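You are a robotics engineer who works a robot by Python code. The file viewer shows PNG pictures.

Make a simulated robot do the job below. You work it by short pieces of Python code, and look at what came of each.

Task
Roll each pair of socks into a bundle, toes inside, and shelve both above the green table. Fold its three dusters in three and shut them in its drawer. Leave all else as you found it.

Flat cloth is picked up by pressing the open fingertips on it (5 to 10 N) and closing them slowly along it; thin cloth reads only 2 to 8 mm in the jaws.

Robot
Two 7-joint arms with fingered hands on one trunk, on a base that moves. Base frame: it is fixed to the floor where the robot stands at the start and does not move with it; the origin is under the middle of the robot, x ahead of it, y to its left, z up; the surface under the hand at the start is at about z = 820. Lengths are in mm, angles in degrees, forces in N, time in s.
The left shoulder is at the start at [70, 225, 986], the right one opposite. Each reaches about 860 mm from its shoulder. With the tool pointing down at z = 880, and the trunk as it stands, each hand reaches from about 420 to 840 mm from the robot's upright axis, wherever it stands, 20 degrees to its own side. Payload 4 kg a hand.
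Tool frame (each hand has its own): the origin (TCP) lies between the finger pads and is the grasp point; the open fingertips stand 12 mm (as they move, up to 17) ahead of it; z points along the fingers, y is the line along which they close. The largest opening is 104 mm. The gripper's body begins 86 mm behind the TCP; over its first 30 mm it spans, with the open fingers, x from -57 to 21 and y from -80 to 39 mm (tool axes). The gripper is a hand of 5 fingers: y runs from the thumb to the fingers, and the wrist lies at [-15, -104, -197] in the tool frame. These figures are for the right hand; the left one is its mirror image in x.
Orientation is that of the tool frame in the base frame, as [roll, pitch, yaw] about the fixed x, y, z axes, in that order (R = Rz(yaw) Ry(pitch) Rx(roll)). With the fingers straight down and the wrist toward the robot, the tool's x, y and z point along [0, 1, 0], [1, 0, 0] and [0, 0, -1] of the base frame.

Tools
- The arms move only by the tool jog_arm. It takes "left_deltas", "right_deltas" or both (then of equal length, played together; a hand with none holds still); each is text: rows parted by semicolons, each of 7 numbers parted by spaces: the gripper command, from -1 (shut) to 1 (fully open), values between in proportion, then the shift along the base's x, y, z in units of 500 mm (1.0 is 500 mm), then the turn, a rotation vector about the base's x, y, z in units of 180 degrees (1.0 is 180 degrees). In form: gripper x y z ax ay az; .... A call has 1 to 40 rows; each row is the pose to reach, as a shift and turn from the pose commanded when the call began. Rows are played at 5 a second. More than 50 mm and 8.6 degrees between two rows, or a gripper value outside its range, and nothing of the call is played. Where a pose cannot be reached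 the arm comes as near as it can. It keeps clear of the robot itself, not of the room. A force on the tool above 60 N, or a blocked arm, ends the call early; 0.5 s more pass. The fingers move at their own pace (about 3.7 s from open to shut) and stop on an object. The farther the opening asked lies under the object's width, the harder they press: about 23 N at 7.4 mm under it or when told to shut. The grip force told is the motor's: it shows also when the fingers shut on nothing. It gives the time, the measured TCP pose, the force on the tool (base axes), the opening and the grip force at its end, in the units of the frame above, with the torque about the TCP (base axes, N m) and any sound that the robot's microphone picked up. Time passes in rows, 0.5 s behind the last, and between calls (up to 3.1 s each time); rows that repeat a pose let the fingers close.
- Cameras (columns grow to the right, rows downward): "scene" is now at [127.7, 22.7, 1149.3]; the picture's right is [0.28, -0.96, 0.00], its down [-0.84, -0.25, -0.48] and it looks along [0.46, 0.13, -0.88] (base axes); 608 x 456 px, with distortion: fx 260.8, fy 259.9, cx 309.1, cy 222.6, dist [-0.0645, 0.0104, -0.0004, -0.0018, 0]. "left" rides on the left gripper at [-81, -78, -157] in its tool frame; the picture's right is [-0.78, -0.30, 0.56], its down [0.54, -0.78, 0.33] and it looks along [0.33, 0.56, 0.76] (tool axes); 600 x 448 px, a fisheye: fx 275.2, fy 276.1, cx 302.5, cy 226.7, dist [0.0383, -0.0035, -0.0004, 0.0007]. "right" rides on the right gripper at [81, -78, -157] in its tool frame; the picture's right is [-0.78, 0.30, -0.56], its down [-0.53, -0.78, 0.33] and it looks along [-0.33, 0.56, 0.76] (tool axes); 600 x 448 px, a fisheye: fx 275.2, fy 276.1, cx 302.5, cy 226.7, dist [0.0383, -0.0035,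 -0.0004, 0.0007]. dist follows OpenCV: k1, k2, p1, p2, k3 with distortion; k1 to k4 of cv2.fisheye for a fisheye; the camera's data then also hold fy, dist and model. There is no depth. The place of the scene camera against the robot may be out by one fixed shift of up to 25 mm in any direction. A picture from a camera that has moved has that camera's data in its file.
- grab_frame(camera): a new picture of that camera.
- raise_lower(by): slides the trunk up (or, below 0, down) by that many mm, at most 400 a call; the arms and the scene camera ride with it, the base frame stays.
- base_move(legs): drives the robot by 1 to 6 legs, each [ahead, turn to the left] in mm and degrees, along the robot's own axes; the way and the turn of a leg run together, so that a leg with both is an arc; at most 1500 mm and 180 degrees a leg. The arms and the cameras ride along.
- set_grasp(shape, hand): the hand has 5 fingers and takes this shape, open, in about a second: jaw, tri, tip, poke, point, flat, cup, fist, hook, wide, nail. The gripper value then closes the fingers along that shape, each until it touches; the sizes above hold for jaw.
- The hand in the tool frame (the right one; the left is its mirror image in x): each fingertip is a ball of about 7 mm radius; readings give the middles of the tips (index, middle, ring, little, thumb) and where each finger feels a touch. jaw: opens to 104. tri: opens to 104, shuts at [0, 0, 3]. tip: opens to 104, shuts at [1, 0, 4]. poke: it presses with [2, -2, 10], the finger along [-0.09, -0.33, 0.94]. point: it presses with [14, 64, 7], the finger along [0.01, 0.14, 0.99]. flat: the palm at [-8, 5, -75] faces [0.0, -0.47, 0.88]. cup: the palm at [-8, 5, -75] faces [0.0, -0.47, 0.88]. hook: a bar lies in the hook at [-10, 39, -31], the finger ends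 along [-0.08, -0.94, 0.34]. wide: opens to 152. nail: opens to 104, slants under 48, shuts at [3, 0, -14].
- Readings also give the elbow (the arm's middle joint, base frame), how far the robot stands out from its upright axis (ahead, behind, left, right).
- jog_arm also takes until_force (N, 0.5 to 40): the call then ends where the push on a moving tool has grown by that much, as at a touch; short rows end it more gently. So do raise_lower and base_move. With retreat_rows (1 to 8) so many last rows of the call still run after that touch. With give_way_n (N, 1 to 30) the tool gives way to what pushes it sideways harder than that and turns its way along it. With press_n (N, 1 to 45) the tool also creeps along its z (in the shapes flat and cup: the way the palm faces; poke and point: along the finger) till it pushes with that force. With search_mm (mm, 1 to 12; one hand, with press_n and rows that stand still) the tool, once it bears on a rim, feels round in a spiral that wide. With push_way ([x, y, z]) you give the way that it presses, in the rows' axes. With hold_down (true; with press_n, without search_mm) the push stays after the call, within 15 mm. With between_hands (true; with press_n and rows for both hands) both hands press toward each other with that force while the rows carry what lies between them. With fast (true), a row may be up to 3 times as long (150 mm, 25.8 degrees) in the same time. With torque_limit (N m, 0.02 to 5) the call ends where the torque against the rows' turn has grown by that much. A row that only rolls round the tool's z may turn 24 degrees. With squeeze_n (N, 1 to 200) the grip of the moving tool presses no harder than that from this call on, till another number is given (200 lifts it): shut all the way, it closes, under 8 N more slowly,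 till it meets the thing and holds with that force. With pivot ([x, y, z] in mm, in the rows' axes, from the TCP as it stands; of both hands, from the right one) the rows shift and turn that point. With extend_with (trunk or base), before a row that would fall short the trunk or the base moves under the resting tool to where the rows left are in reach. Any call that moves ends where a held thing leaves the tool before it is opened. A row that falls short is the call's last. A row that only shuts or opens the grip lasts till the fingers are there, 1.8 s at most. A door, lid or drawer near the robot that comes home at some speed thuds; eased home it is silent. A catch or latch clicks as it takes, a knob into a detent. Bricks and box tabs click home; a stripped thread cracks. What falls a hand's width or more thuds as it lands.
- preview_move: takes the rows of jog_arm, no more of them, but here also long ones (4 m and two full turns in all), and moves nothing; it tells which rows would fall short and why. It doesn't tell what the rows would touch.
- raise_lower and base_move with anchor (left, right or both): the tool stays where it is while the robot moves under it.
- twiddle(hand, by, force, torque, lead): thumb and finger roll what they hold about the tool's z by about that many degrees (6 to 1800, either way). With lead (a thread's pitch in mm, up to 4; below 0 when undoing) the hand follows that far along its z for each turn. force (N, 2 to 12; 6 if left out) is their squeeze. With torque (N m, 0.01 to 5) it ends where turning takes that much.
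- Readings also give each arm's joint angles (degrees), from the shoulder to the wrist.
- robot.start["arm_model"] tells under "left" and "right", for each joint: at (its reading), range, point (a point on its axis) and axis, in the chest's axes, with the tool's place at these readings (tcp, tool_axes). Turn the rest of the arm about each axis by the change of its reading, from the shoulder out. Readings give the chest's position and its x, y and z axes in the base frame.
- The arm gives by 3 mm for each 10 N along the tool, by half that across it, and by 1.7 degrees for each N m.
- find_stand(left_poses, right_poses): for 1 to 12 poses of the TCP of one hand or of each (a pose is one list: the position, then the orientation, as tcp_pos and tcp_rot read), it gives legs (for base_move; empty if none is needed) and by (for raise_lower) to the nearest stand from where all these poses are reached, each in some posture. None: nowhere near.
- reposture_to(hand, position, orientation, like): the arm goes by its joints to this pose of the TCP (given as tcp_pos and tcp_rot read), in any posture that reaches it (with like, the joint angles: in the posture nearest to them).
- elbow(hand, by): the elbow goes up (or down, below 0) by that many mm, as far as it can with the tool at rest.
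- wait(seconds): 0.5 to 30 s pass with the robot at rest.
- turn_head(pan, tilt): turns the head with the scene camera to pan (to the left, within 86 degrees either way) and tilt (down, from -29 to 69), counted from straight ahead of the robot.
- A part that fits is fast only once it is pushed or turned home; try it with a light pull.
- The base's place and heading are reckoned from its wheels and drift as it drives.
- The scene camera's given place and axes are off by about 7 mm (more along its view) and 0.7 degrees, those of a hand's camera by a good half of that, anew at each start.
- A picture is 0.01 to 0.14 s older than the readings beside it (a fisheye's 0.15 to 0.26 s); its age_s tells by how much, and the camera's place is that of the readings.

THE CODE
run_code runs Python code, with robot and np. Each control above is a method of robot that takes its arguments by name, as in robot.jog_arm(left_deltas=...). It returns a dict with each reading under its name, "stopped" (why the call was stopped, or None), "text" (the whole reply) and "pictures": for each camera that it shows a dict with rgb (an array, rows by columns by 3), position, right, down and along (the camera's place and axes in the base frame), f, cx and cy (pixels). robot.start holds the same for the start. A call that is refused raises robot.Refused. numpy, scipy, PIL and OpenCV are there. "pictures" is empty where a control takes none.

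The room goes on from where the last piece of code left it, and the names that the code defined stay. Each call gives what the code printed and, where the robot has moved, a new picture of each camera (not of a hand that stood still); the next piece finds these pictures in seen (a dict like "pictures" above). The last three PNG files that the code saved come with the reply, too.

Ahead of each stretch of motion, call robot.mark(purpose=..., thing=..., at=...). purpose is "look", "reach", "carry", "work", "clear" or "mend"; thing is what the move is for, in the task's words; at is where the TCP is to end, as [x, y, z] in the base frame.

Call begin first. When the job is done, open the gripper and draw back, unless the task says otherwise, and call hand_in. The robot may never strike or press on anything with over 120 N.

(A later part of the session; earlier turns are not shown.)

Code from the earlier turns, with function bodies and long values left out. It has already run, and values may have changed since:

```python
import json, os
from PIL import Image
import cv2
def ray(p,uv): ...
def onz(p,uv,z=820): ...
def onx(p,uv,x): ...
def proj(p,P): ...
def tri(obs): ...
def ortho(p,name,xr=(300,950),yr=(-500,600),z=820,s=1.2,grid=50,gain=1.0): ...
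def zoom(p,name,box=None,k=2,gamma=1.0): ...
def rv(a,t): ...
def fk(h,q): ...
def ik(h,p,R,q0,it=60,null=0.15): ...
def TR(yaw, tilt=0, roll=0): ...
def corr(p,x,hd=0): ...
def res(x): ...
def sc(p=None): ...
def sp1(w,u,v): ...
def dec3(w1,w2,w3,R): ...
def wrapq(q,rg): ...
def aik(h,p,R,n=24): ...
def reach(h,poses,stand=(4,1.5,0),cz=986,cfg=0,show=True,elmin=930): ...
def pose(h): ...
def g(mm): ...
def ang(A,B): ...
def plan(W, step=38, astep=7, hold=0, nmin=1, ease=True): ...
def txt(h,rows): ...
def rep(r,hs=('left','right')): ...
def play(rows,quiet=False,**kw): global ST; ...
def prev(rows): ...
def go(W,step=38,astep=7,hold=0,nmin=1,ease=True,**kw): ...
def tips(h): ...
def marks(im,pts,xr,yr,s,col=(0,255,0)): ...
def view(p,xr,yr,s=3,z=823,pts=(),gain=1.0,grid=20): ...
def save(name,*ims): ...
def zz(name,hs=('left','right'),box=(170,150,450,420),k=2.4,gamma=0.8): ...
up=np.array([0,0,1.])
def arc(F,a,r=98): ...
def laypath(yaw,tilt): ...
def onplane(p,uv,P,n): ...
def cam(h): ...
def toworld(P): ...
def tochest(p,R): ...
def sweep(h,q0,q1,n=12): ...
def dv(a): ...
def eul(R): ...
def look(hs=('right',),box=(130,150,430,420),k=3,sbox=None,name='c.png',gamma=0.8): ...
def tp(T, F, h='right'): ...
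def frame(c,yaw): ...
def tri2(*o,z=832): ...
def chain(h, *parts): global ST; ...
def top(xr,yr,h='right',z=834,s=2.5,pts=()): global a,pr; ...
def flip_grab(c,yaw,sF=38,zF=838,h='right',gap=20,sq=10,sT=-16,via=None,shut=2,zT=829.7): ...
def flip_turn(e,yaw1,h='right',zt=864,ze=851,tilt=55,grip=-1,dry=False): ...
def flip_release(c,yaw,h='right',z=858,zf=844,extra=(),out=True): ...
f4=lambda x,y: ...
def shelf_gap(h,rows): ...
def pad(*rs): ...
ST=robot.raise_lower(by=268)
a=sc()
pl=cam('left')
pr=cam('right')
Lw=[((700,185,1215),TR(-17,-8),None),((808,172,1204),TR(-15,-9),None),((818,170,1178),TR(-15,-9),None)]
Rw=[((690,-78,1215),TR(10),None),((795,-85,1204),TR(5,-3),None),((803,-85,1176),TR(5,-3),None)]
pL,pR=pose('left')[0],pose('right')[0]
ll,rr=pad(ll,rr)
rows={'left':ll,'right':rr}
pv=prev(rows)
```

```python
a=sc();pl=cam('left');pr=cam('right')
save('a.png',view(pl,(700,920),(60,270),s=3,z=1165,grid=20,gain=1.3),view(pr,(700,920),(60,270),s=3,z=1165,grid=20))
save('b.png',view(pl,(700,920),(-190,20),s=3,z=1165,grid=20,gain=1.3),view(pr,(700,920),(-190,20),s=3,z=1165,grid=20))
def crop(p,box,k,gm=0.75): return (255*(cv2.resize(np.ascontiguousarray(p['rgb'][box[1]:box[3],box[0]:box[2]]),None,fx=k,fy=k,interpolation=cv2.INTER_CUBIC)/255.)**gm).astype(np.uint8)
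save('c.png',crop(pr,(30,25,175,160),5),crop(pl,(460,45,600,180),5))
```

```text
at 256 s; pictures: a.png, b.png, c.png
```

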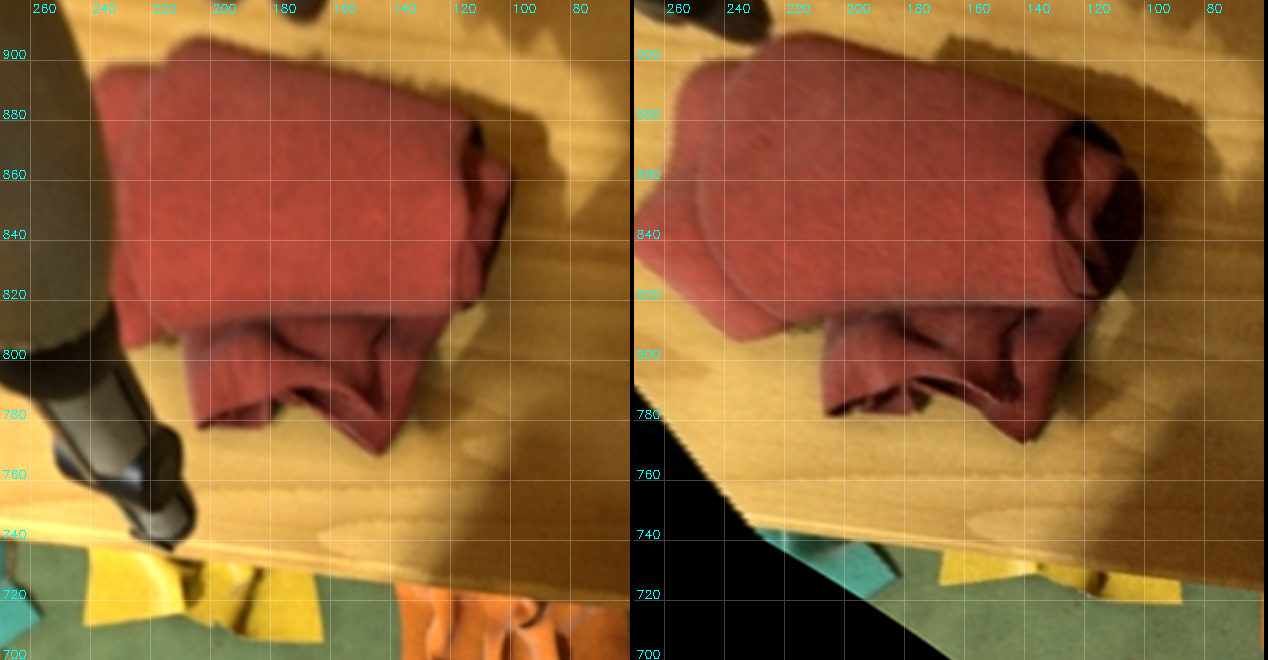

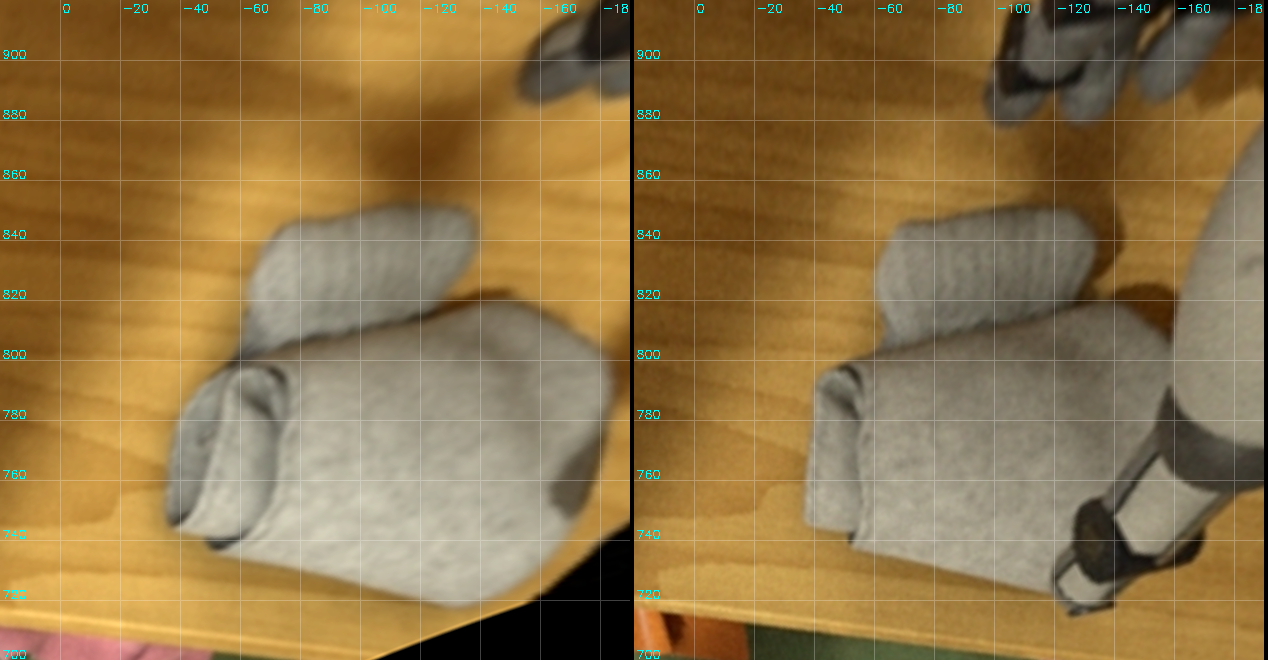

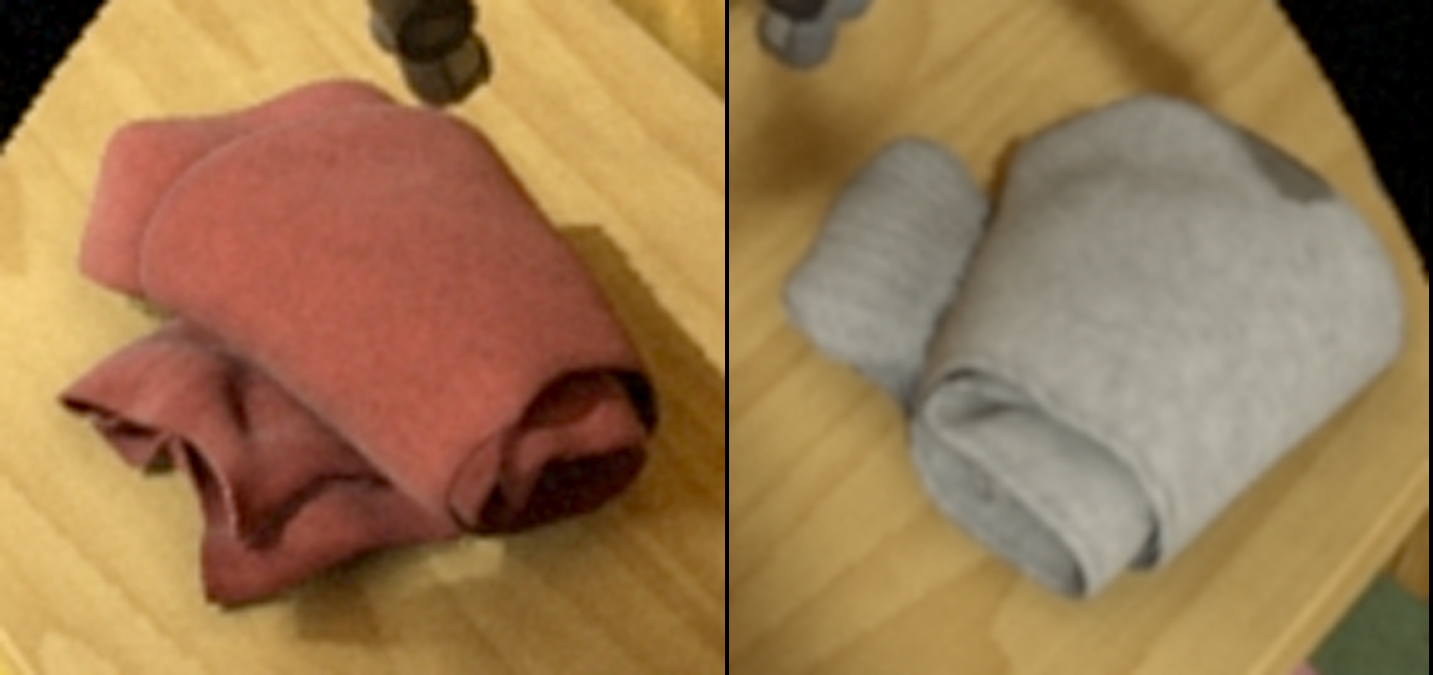

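```python
THING='the grey sock bundle'
S=frame((725,-86),0)
appr=[tp(S(-22,1205),S(76,1228)),tp(S(-16,1180),S(72,1208)),tp(S(-13,1168.5),S(68,1197))]
close=[tp(S(s,1168.5),S(f,z)) for s,f,z in ((-4,67,1195),(6,66,1193),(16,65,1191),(26,64,1190))]
def rotw(mid,z,tilt,o,yaw=0): 
    R=TR(yaw,tilt);return (S(mid,z)-3.4*R[:,2],R,g(o))
turn=[rotw(50,1185,-14,28),rotw(62,1189,4,28),rotw(74,1190,20,28),rotw(84,1189,32,28)]
rows=chain('right',(appr,dict(step=18)),(close,dict(step=2.8,ease=False,hold=1)),(turn,dict(step=10,astep=6)))
pv=prev({'right':rows})
```

```text
26 rows: every row is in reach
right fingertips at the last pose, as now bent (base frame): [[855.0, -80.0, 1160.0], [855.0, -97.0, 1160.0], [857.0, -113.0, 1162.0], [864.0, -129.0, 1179.0], [761.0, -85.0, 1219.0]]
at 256 s; pictures: scene
```

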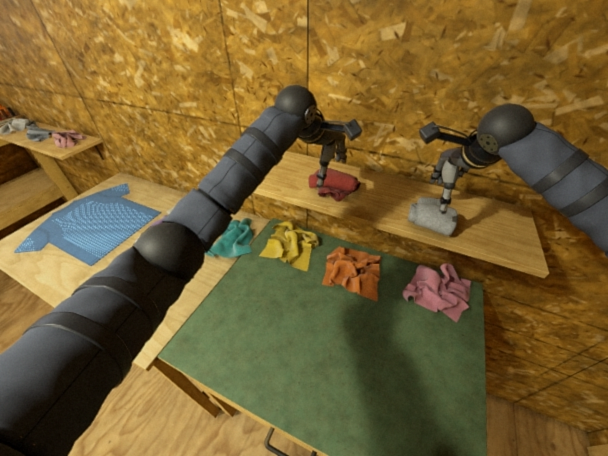

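```python
robot.mark(purpose='mend',thing=THING,at=[770,-86,1182])
rows=chain('right',(appr,dict(step=18)),(close,dict(step=2.8,ease=False,hold=1)))
r=play({'right':rows});print(tips('right')[[0,1,4]])
def look2(name='c.png',h='right',P=None):
    o='left' if h=='right' else 'right';ph,po=cam(h),cam(o);P=pose(h)[0] if P is None else P
    u,v=proj(po,P)[0].astype(int);u=np.clip(u,75,525);v=np.clip(v,75,373)
    a=sc();u2,v2=proj(a,P)[0].astype(int);u2=np.clip(u2,50,558);v2=np.clip(v2,50,406)
    save(name,crop(ph,(150,150,430,420),2.2),crop(po,(u-75,v-75,u+75,v+75),4),crop(a,(u2-50,v2-50,u2+50,v2+50),5))
look2()
```

```text
t 259.0 stopped: None
  right [767.8, -85.8, 1182.4] [150.8, 0.2, 89.8] F [-1.7, -0.8, 2.1] open 27.7 gf 5.4 q [ 61.  47. -69. 105.   9. -70.  75.]
  > right joints allow a turn about the tool's z of: [110.0, -60.0]
[[ 785.4  -79.8 1188.6]
 [ 785.7  -96.8 1189.5]
 [ 753.9  -86.  1172.1]]
at 261 s; pictures: scene, right, c.png
```

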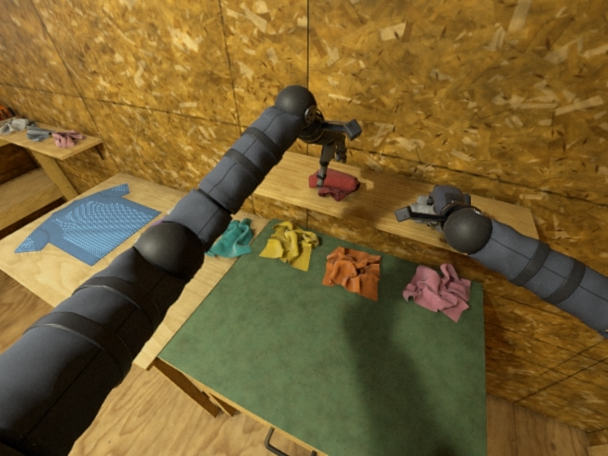

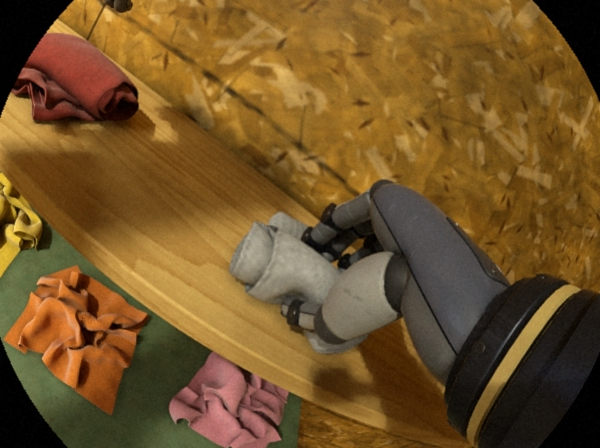

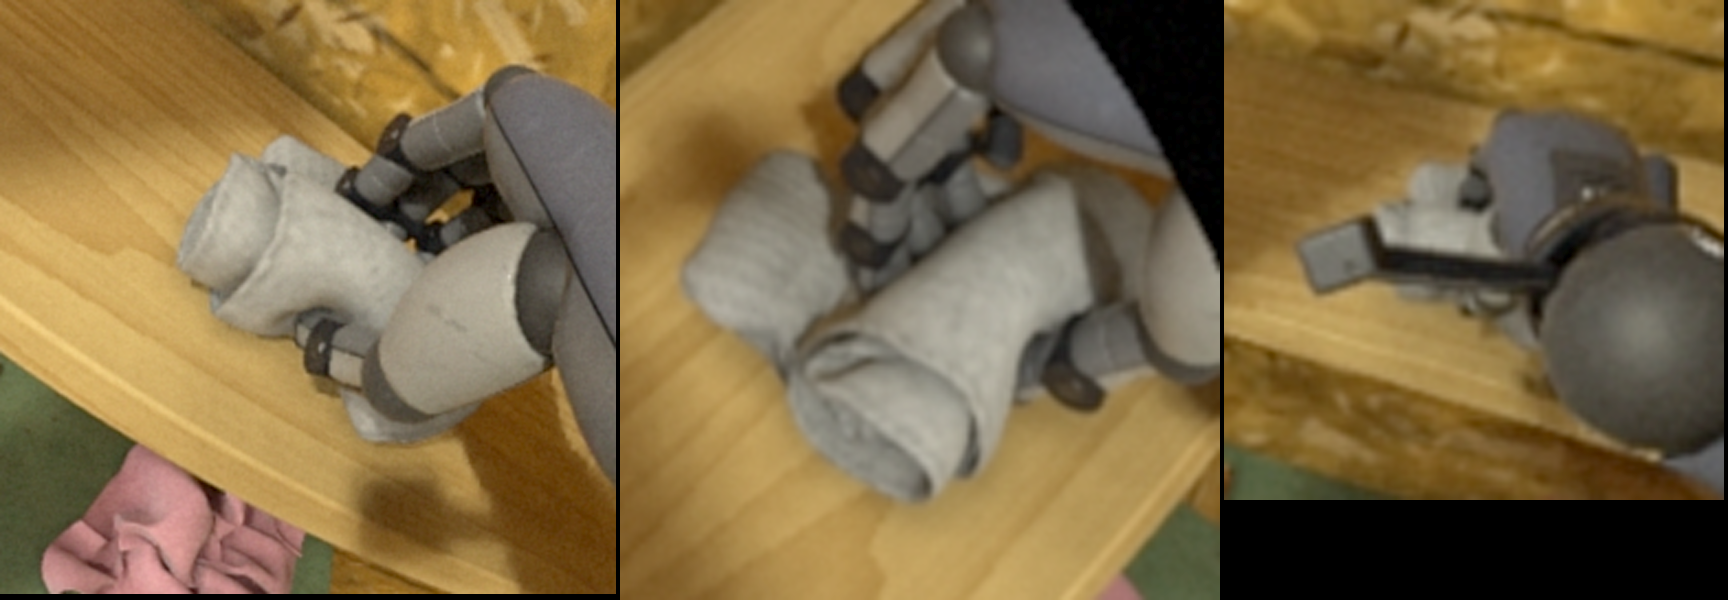

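```python
r=go({'right':turn},step=10,astep=6);print(tips('right')[[0,1,4]]);look2()
```

```text
t 264.0 stopped: None
  right [808.4, -85.7, 1192.0] [-150.4, -0.2, 90.1] F [-0.7, 0.3, 1.4] open 26.2 gf 0.1 q [ 91.   6. -63.   5.  62. -86.  11.]
  > right joints allow a turn about the tool's z of: [0.0, -10.0]
[[ 824.5  -79.8 1178.3]
 [ 823.9  -95.9 1177.9]
 [ 788.4  -86.1 1200.5]]
at 266 s; pictures: scene, right, c.png
```

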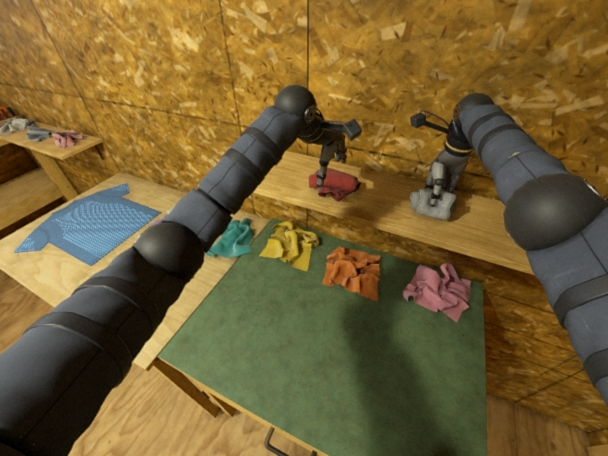

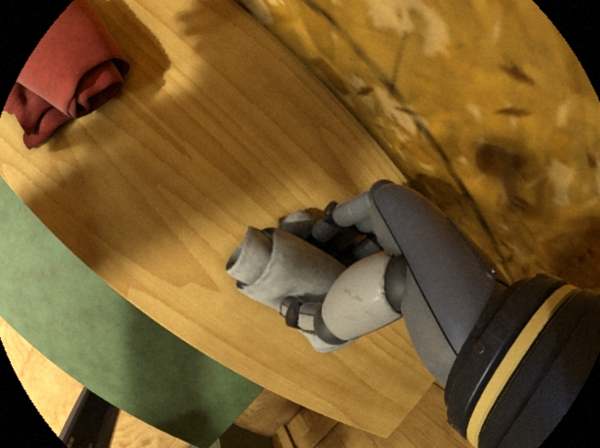

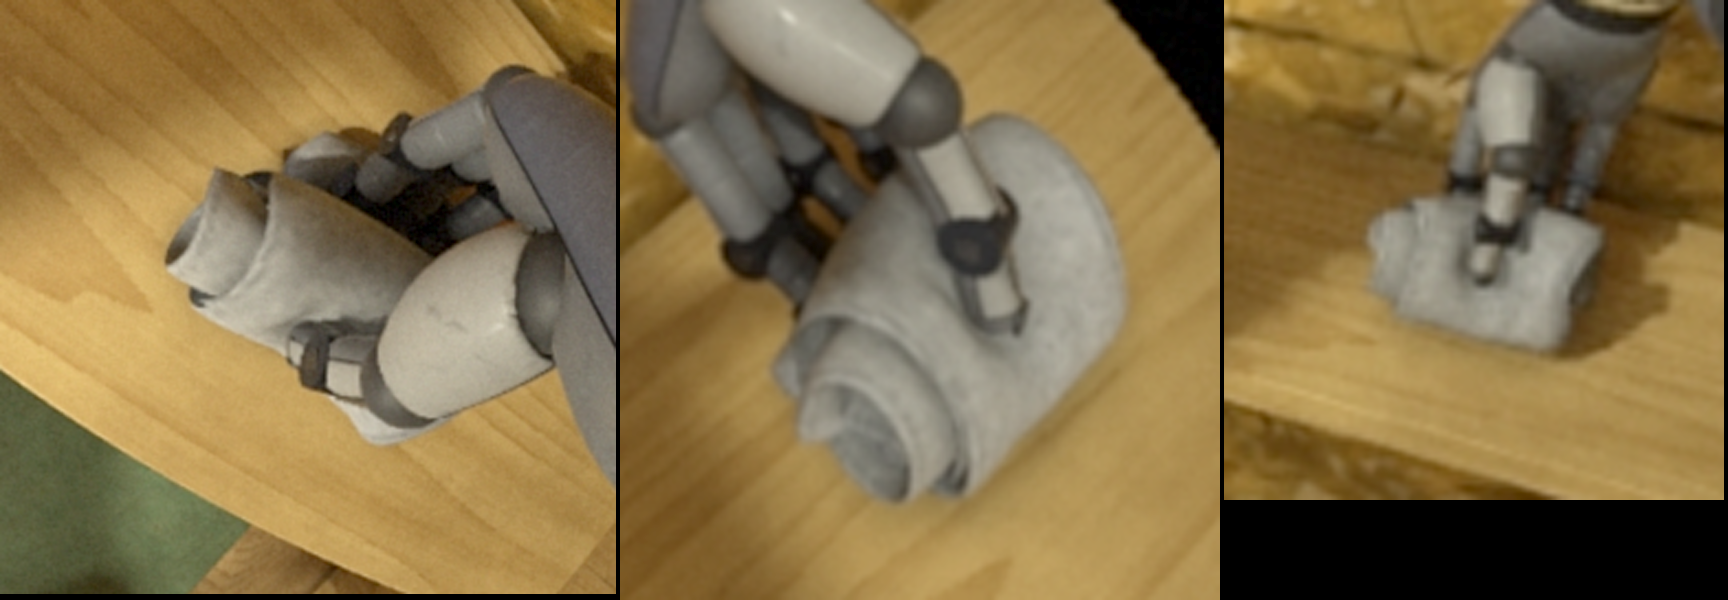

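```python
w=[tp(S(69,1201),S(112,1181)),tp(S(76,1200),S(128,1186)),tp(S(80,1198),S(142,1192))]
rows=chain('right',(w,dict(step=4,astep=5,ease=False)),([tp(S(77,1225),S(146,1226)),tp(S(30,1250),S(100,1256))],dict(step=18)))
pv=prev({'right':rows})
if 'every row' in pv['text']:
    r=play({'right':rows});look2(P=np.array([805,-90,1180]))
    save('b.png',view(cam('left'),(700,920),(-190,20),s=3,z=1175,grid=20,gain=1.3),view(cam('right'),(700,920),(-190,20),s=3,z=1175,grid=20))
```

```text
15 rows: every row is in reach
right fingertips at the last pose, as now bent (base frame): [[811.0, -80.0, 1255.0], [811.0, -97.0, 1255.0], [811.0, -114.0, 1259.0], [812.0, -129.0, 1271.0], [768.0, -86.0, 1252.0]]
t 269.4 stopped: None
  right [789.6, -86.5, 1256.4] [175.1, -0.1, 89.5] F [1.6, -0.7, -0.7] open 54.0 gf 0.1 q [ 81.  40. -67.  85.  48. -81.  53.]
  > right joints allow a turn about the tool's z of: [100.0, -100.0]
at 270 s; pictures: scene, right, c.png, b.png
```

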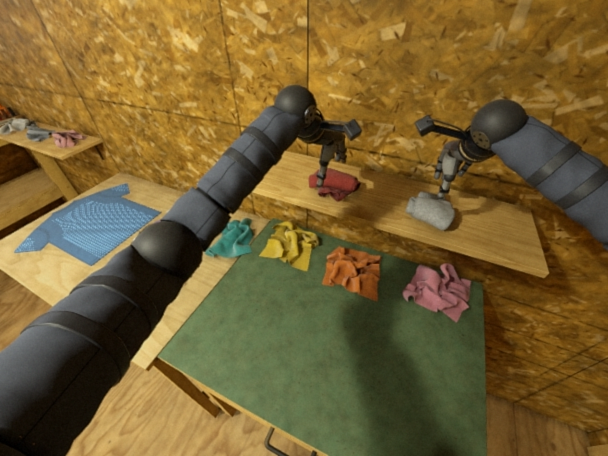

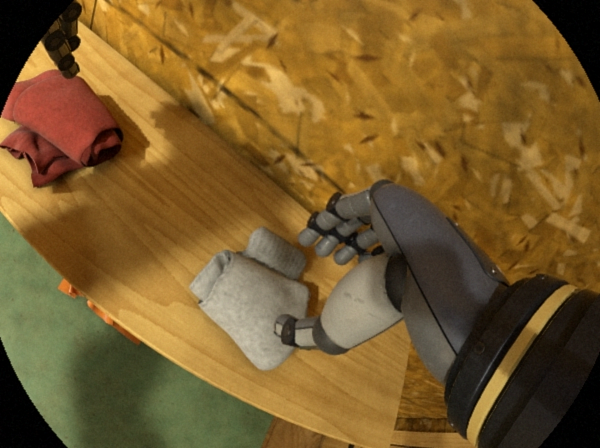

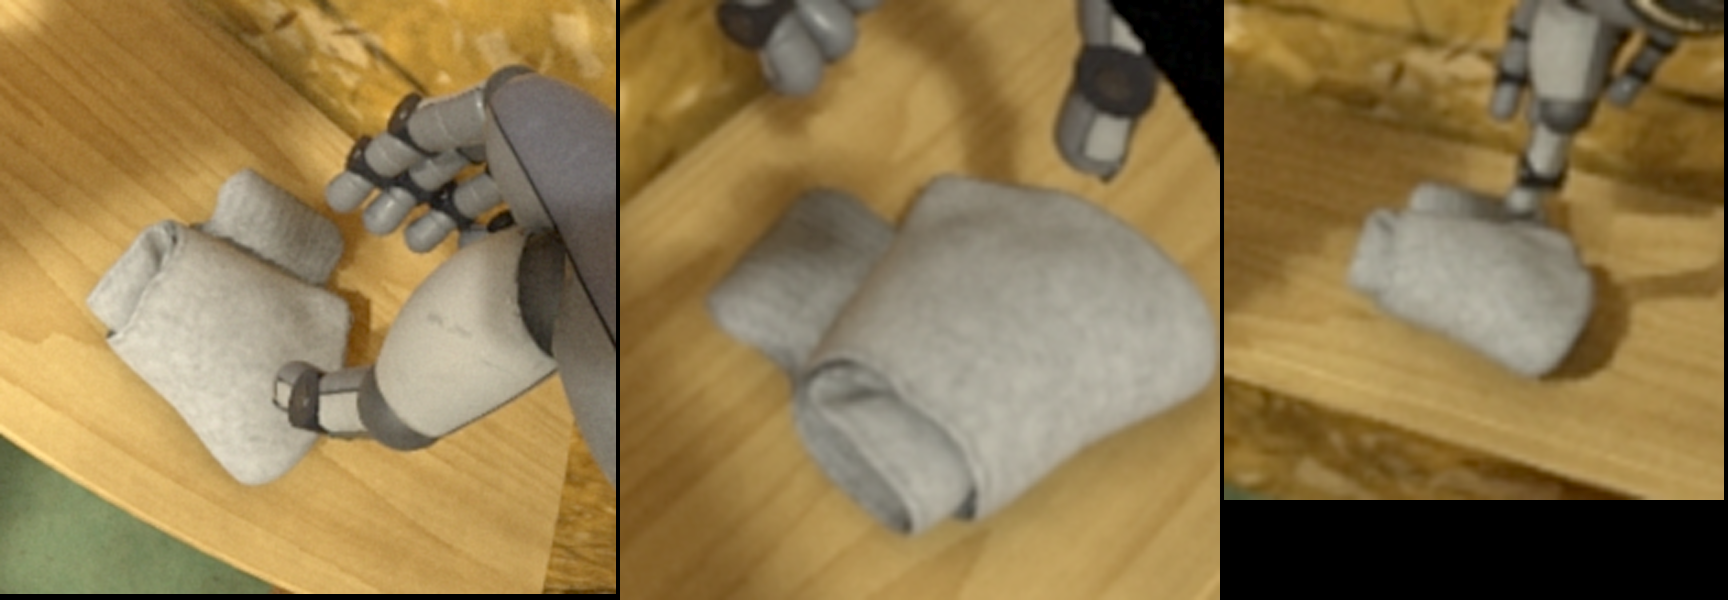

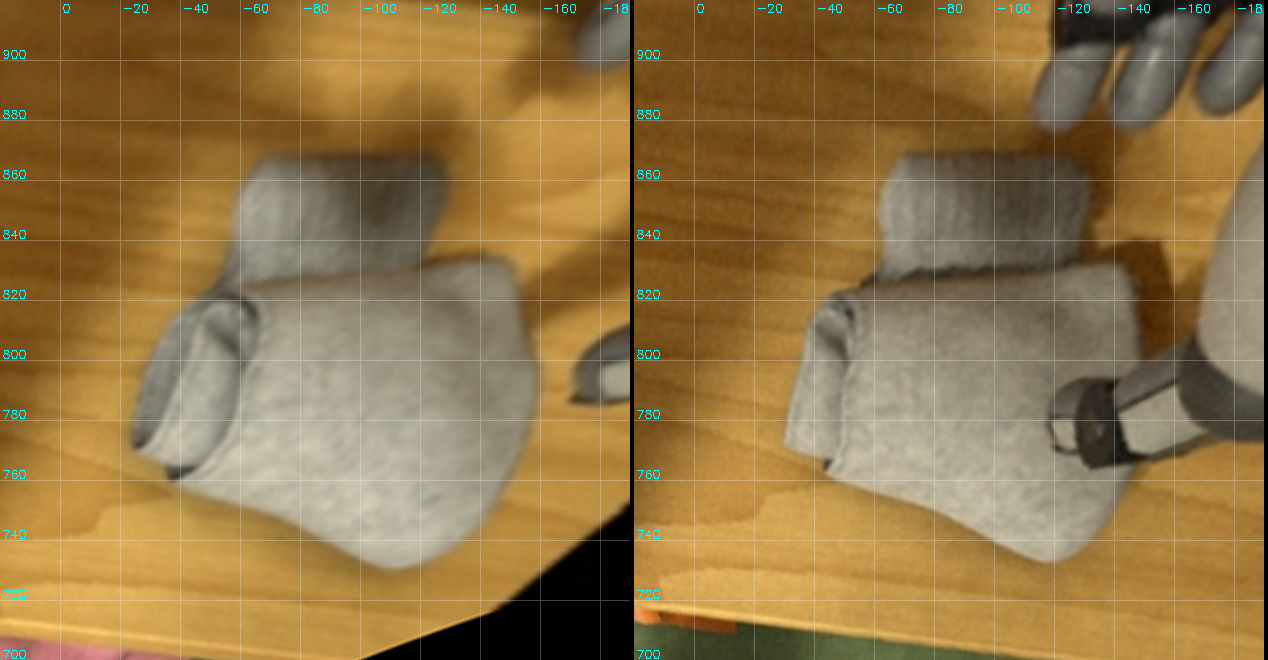

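```python
fs=sorted(os.listdir('pics'));print(len(fs),fs[:6],fs[-6:])
print(open('now.json').read()[:600])
print(ST['stands out'],ST['robot x, y, heading'],ST['chest position'])
zoom(cam('right'),'a.png',k=2);zoom(cam('left'),'b.png',k=2)
```

```text
646 ['000_left.json', '000_left.png', '000_right.json', '000_right.png', '000_scene.json', '000_scene.png'] ['318_left.json', '318_left.png', '318_right.json', '318_right.png', '318_scene.json', '318_scene.png']
{"scene": "pics/318_scene", "right": "pics/318_right", "left": "pics/318_left"}
[810.0, 270.0, 310.0, 500.0] [61.9, 9.4, 12.2] [65.7, 9.6, 1392.5]
at 270 s; pictures: a.png, b.png
```

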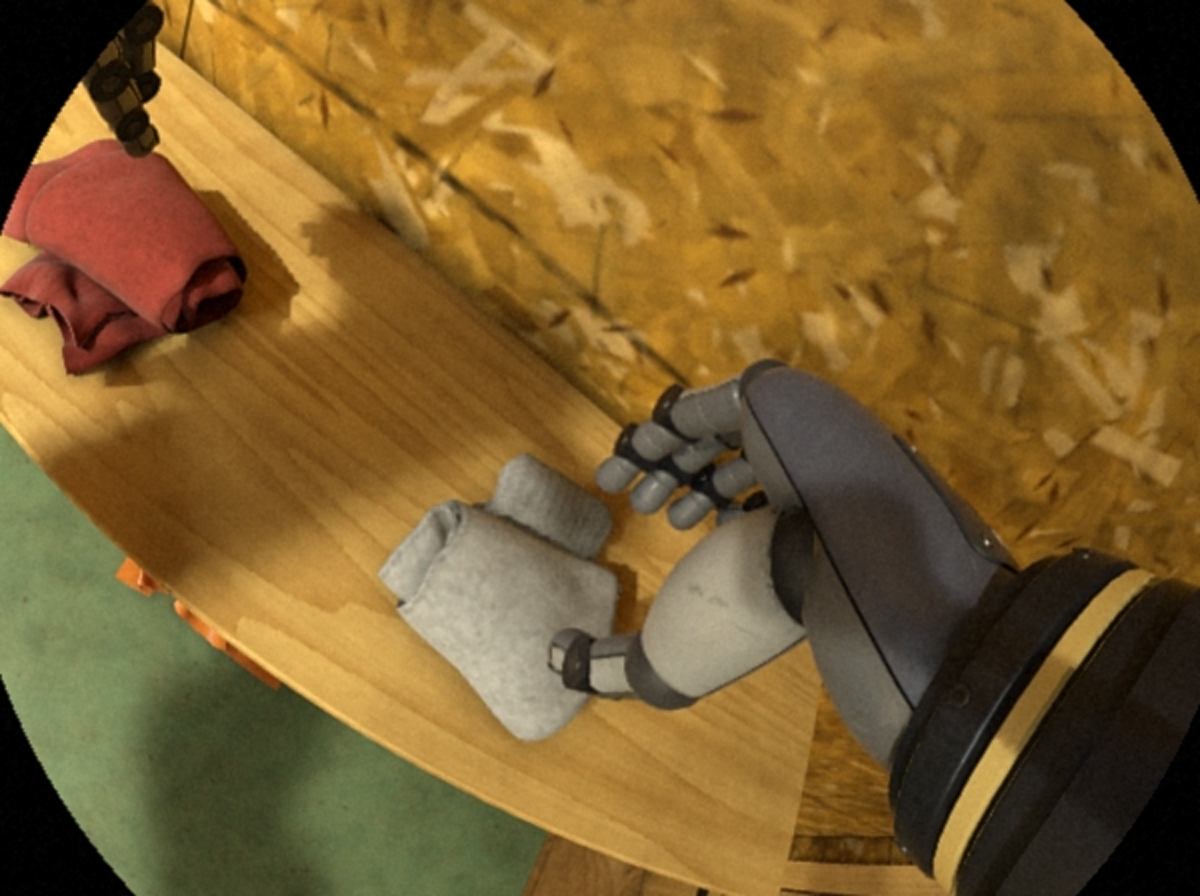

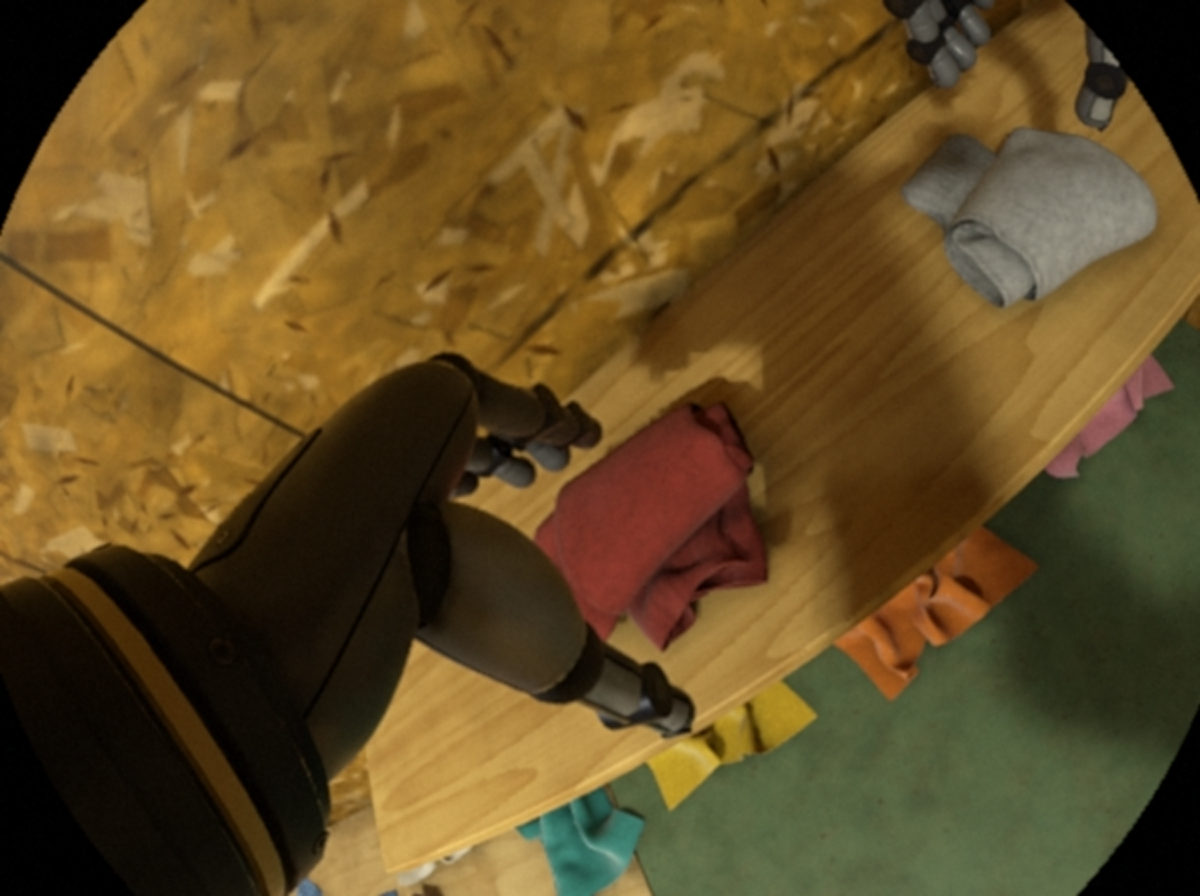

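```python
def load(n):
    j=json.load(open('pics/'+n+'.json'));p={k:(np.array(v) if isinstance(v,list) else v) for k,v in j.items()};p['rgb']=np.array(Image.open('pics/'+n+'.png').convert('RGB'));return p
print(open('pics/318_left.json').read())
best=[]
for f in fs:
    if f.endswith('left.json'):
        j=json.load(open('pics/'+f));P=np.array(j['position'])
        if abs(P[0]-415)<15 and abs(P[1]-184)<15 and P[2]<1000: best.append(f[:-5])
print(best)
p=load(best[0]);im=np.ascontiguousarray(p['rgb']).copy()
for dx in (0,60,120):
    for z in (600,700,760,820,900):
        u,v=proj(p,[62+dx,9+dx*0.21,z])[0];cv2.circle(im,(int(u),int(v)),2,{0:(255,0,0),60:(0,255,0),120:(0,128,255)}[dx],-1)
zoom(dict(rgb=im),'a.png',k=2,gamma=0.7)
```

```text
{"position": [661.5, 115.4, 1397.1], "right": [-0.4191, -0.6894, -0.5908], "down": [-0.5688, 0.7066, -0.4209], "along": [0.7077, 0.1596, -0.6883], "f": 275.2, "cx": 302.5, "cy": 226.7, "fy": 276.1, "dist": [0.0383, -0.0035, -0.0004, 0.0007], "model": "fisheye", "age_s": 0.179}
['267_left', '269_left', '272_left', '274_left']
at 270 s; pictures: a.png
```

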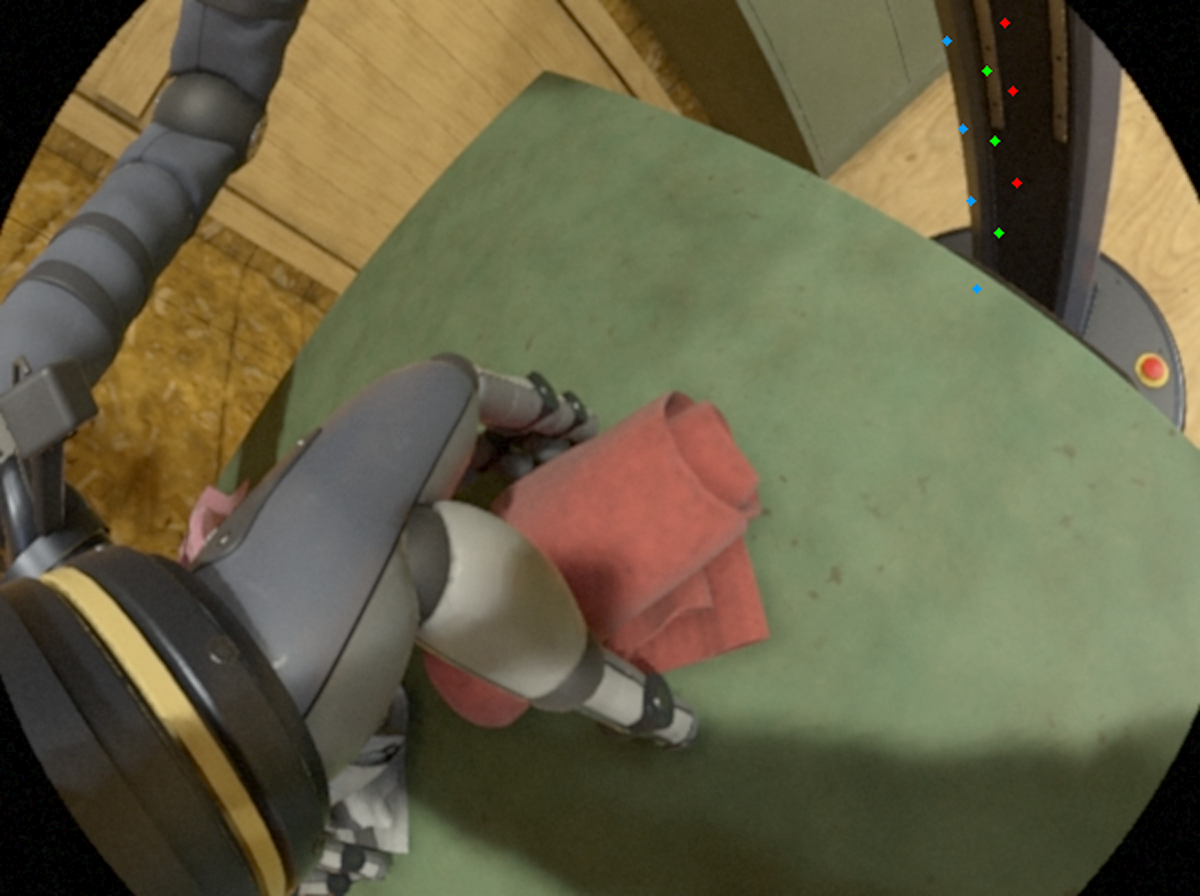

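```python
robot.mark(purpose='mend',thing='the grey sock bundle',at=[790,-86,1256])
ST=robot.base_move(legs=[[150,-14]],anchor='both');rep(ST);print(ST['robot x, y, heading'])
save('b.png',view(cam('right'),(700,930),(-190,20),s=3,z=1175,grid=20),view(cam('left'),(700,930),(60,270),s=3,z=1175,grid=20,gain=1.3))
```

```text
t 273.6 stopped: None
  left [775.6, 170.7, 1250.7] [173.1, 0.0, 75.2] F [-1.6, 0.5, -2.2] open 96.5 gf 0.0 q [ 51.  33. -31. 117.  40. -97.  32.]
  right [789.1, -86.3, 1256.2] [175.2, 0.2, 90.0] F [0.9, -1.1, -0.3] open 54.0 gf 0.0 q [ 80.  33. -68. 108.  48. -92.  65.]
[215.3, 24.6, -1.7]
at 274 s; pictures: scene, b.png
```

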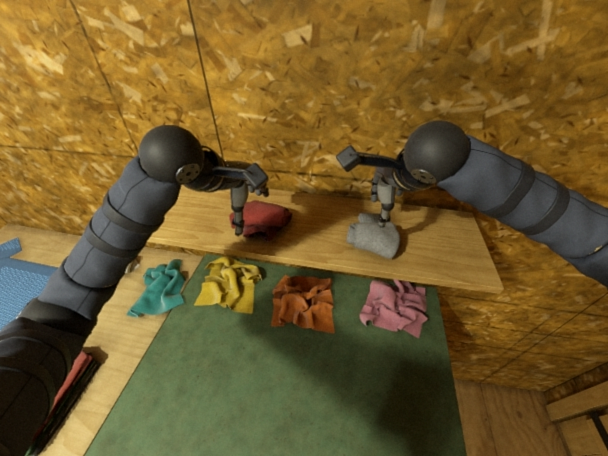

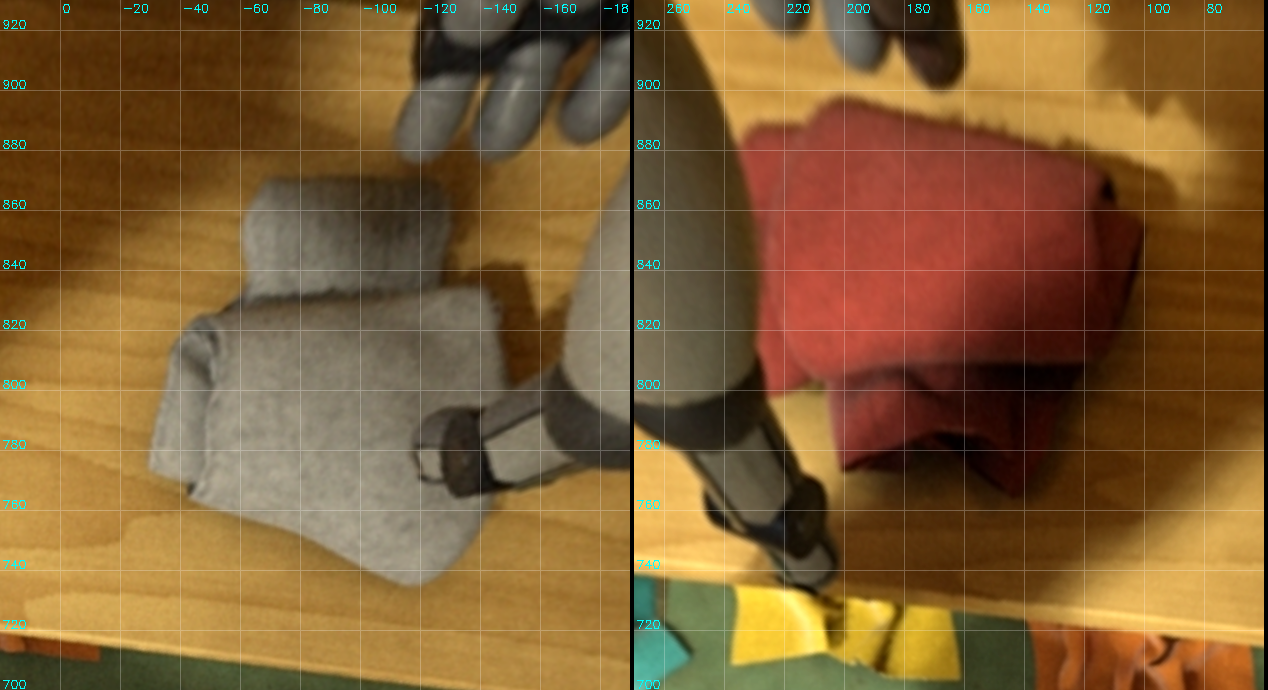

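```python
S=frame((750,-84),-8)
robot.mark(purpose='mend',thing='the grey sock bundle',at=[808,-88,1192])
appr=[tp(S(-30,1204),S(42,1216)),tp(S(-23,1178),S(45,1191)),tp(S(-19,1168.3),S(46,1180))]
w=[tp(S(s,1168.5),S(46,1180)) for s in np.linspace(-19,21,5)[1:]];w[-1]=(w[-1][0],w[-1][1],-1)
r=play({'right':chain('right',(appr,dict(step=17)),(w,dict(step=2.7,ease=False,hold=1)))},squeeze_n=12)
look2(name='b.png')
def wall_gap(h,rows):
    sx=1 if h=='right' else -1
    B=[((-15*sx,-104,-197),44),((81*sx,-78,-157),30),((-15*sx,-50,-135),42),((0,18,-88),28),((-35*sx,18,-88),28),((0,38,-40),14),((-42*sx,38,-45),14)]
    return round(min((955+0.118*(p+R@np.array(c,float))[1])-(p+R@np.array(c,float))[0]-rad for p,R,_ in rows for c,rad in B))
turn=[((765,-86,1200),TR(-6,-2),-1),((756,-86,1211),TR(-4,14),None),((778,-87,1209),TR(-2,34),None),((800,-87,1200),TR(0,45),None),((812,-87,1193),TR(0,47),None)]
rows=plan({'right':turn},step=14,astep=7);pv=prev(rows);print(wall_gap('right',rows['right']))
if 'every row' in pv['text'] and wall_gap('right',rows['right'])>12 and not r['stopped']:
    r=play(rows);print(tips('right')[[0,1,4]]);look2()
```

```text
t 277.3 stopped: None
  right [780.8, -88.0, 1182.9] [154.6, 0.0, 82.0] F [-0.3, -0.5, 8.5] open 6.8 gf 8.5 q [ 69.  34. -82. 119.  11. -92.  85.]
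  > right joints allow a turn about the tool's z of: [30.0, -260.0]
13 rows: every row is in reach
right fingertips at the last pose, as now bent (base frame): [[816.0, -82.0, 1176.0], [817.0, -99.0, 1176.0], [815.0, -116.0, 1183.0], [825.0, -131.0, 1191.0], [802.0, -88.0, 1195.0]]
14
t 283.2 stopped: None
  right [811.8, -87.0, 1189.3] [-132.1, 0.1, 90.1] F [-3.3, 1.1, 5.7] open 3.8 gf 12.1 q [  86.    6.  -73.   36.   79. -106.   28.]
  > right joints allow a turn about the tool's z of: [30.0, -40.0]
[[ 814.2  -80.6 1179.6]
 [ 817.   -96.9 1179.4]
 [ 801.1  -86.6 1196.2]]
at 283 s; pictures: scene, right, b.png, c.png
```

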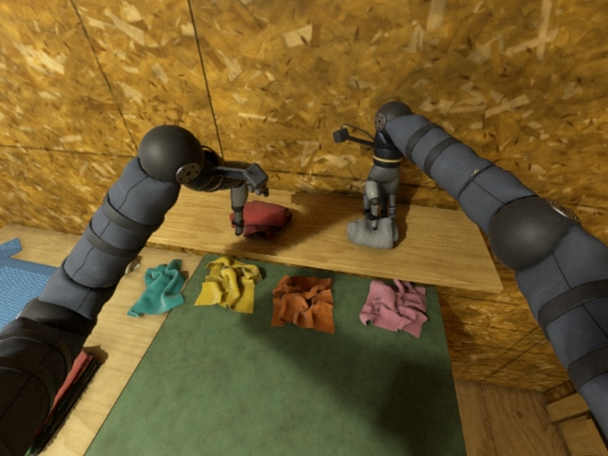

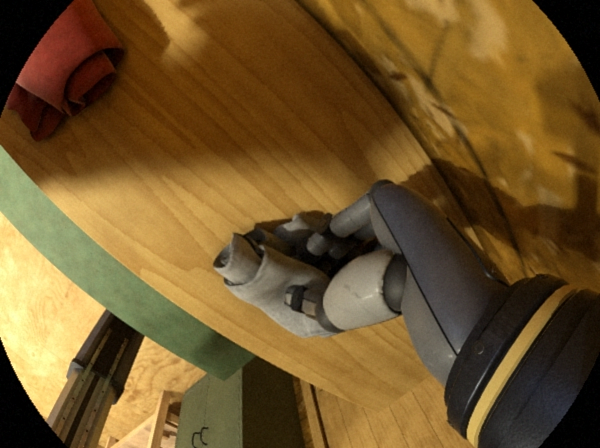

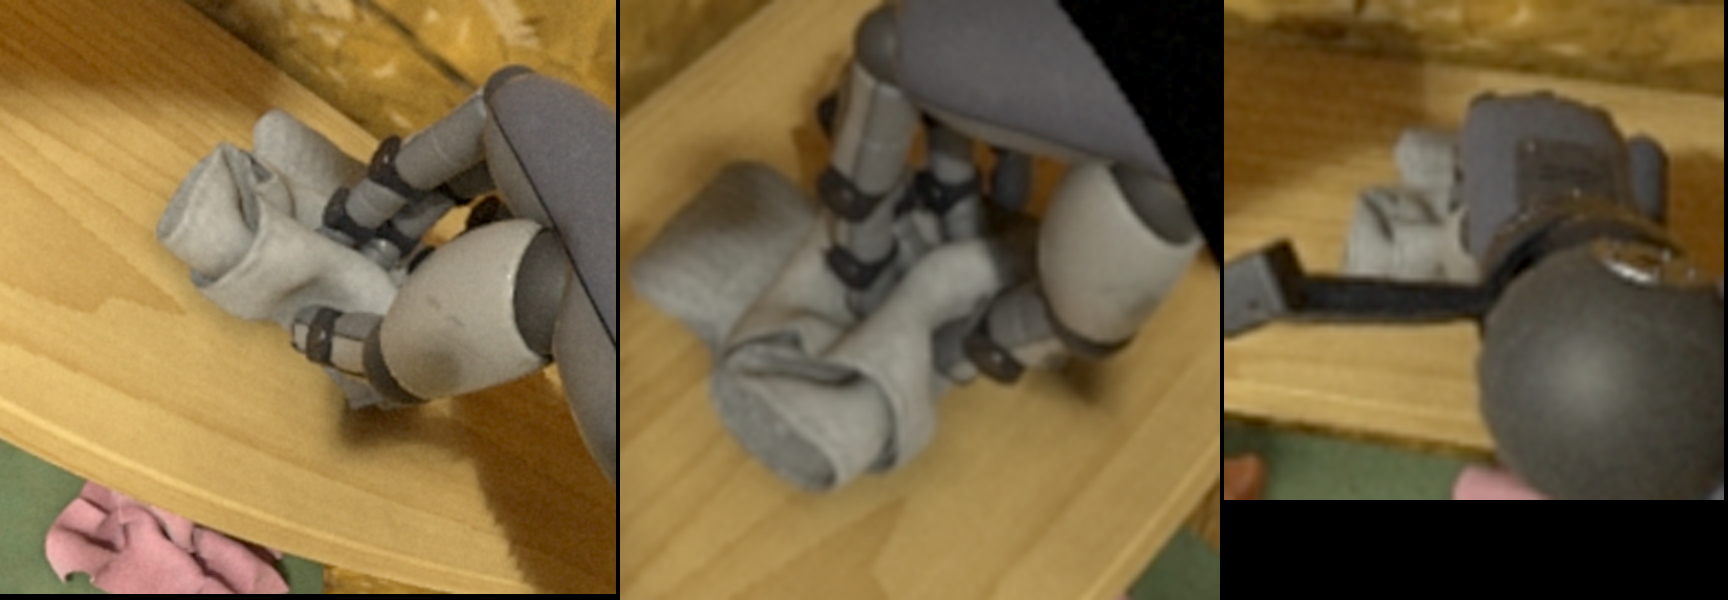

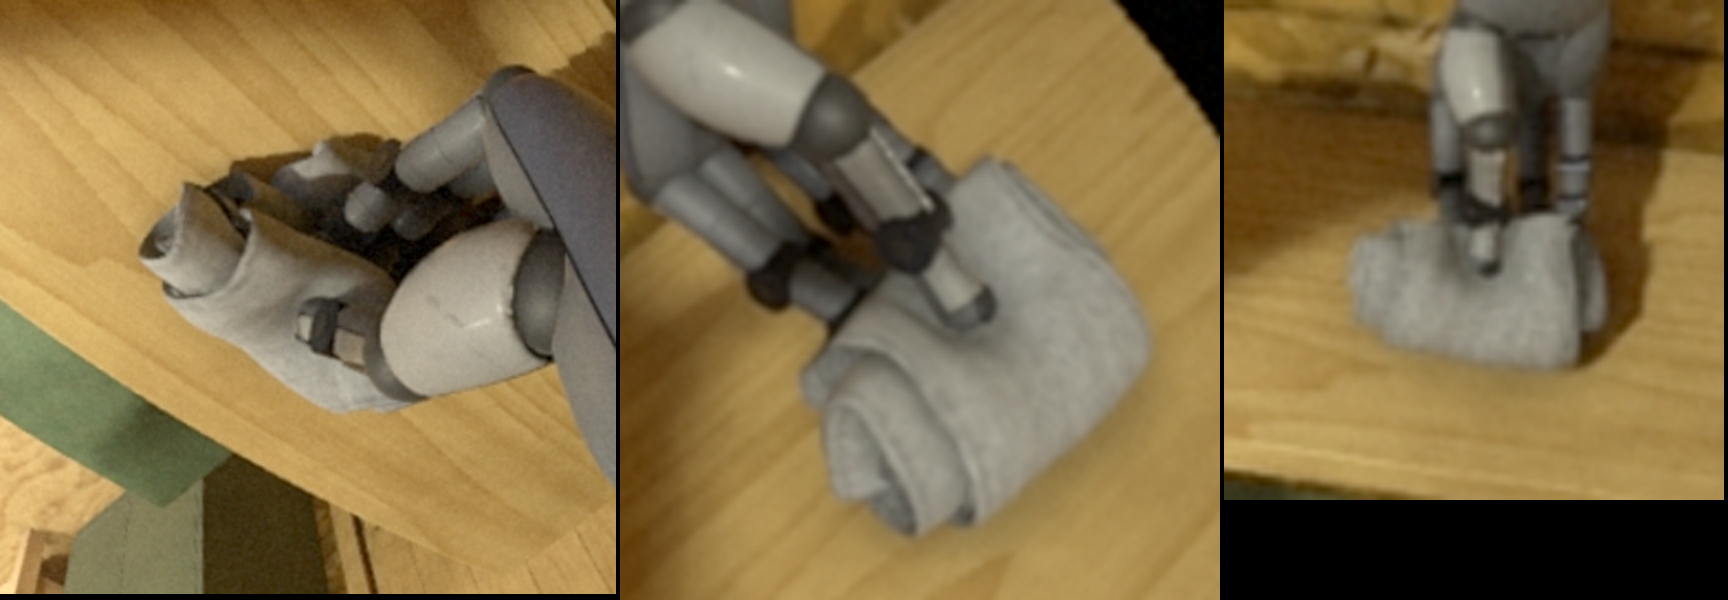

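```python
r=go({'right':[((808,-87,1218),TR(0,47),None)]},step=10);look2()
save('b.png',view(cam('right'),(700,930),(-190,20),s=3,z=1175,grid=20),view(cam('left'),(700,930),(-190,20),s=3,z=1175,grid=20,gain=1.3))
```

```text
t 284.6 stopped: None
  right [809.3, -87.3, 1216.7] [-133.3, 0.1, 90.1] F [0.0, 0.8, -1.1] open 3.8 gf 11.8 q [  87.    8.  -72.   41.   79. -108.   31.]
  > right joints allow a turn about the tool's z of: [40.0, -50.0]
at 288 s; pictures: scene, right, c.png, b.png
```

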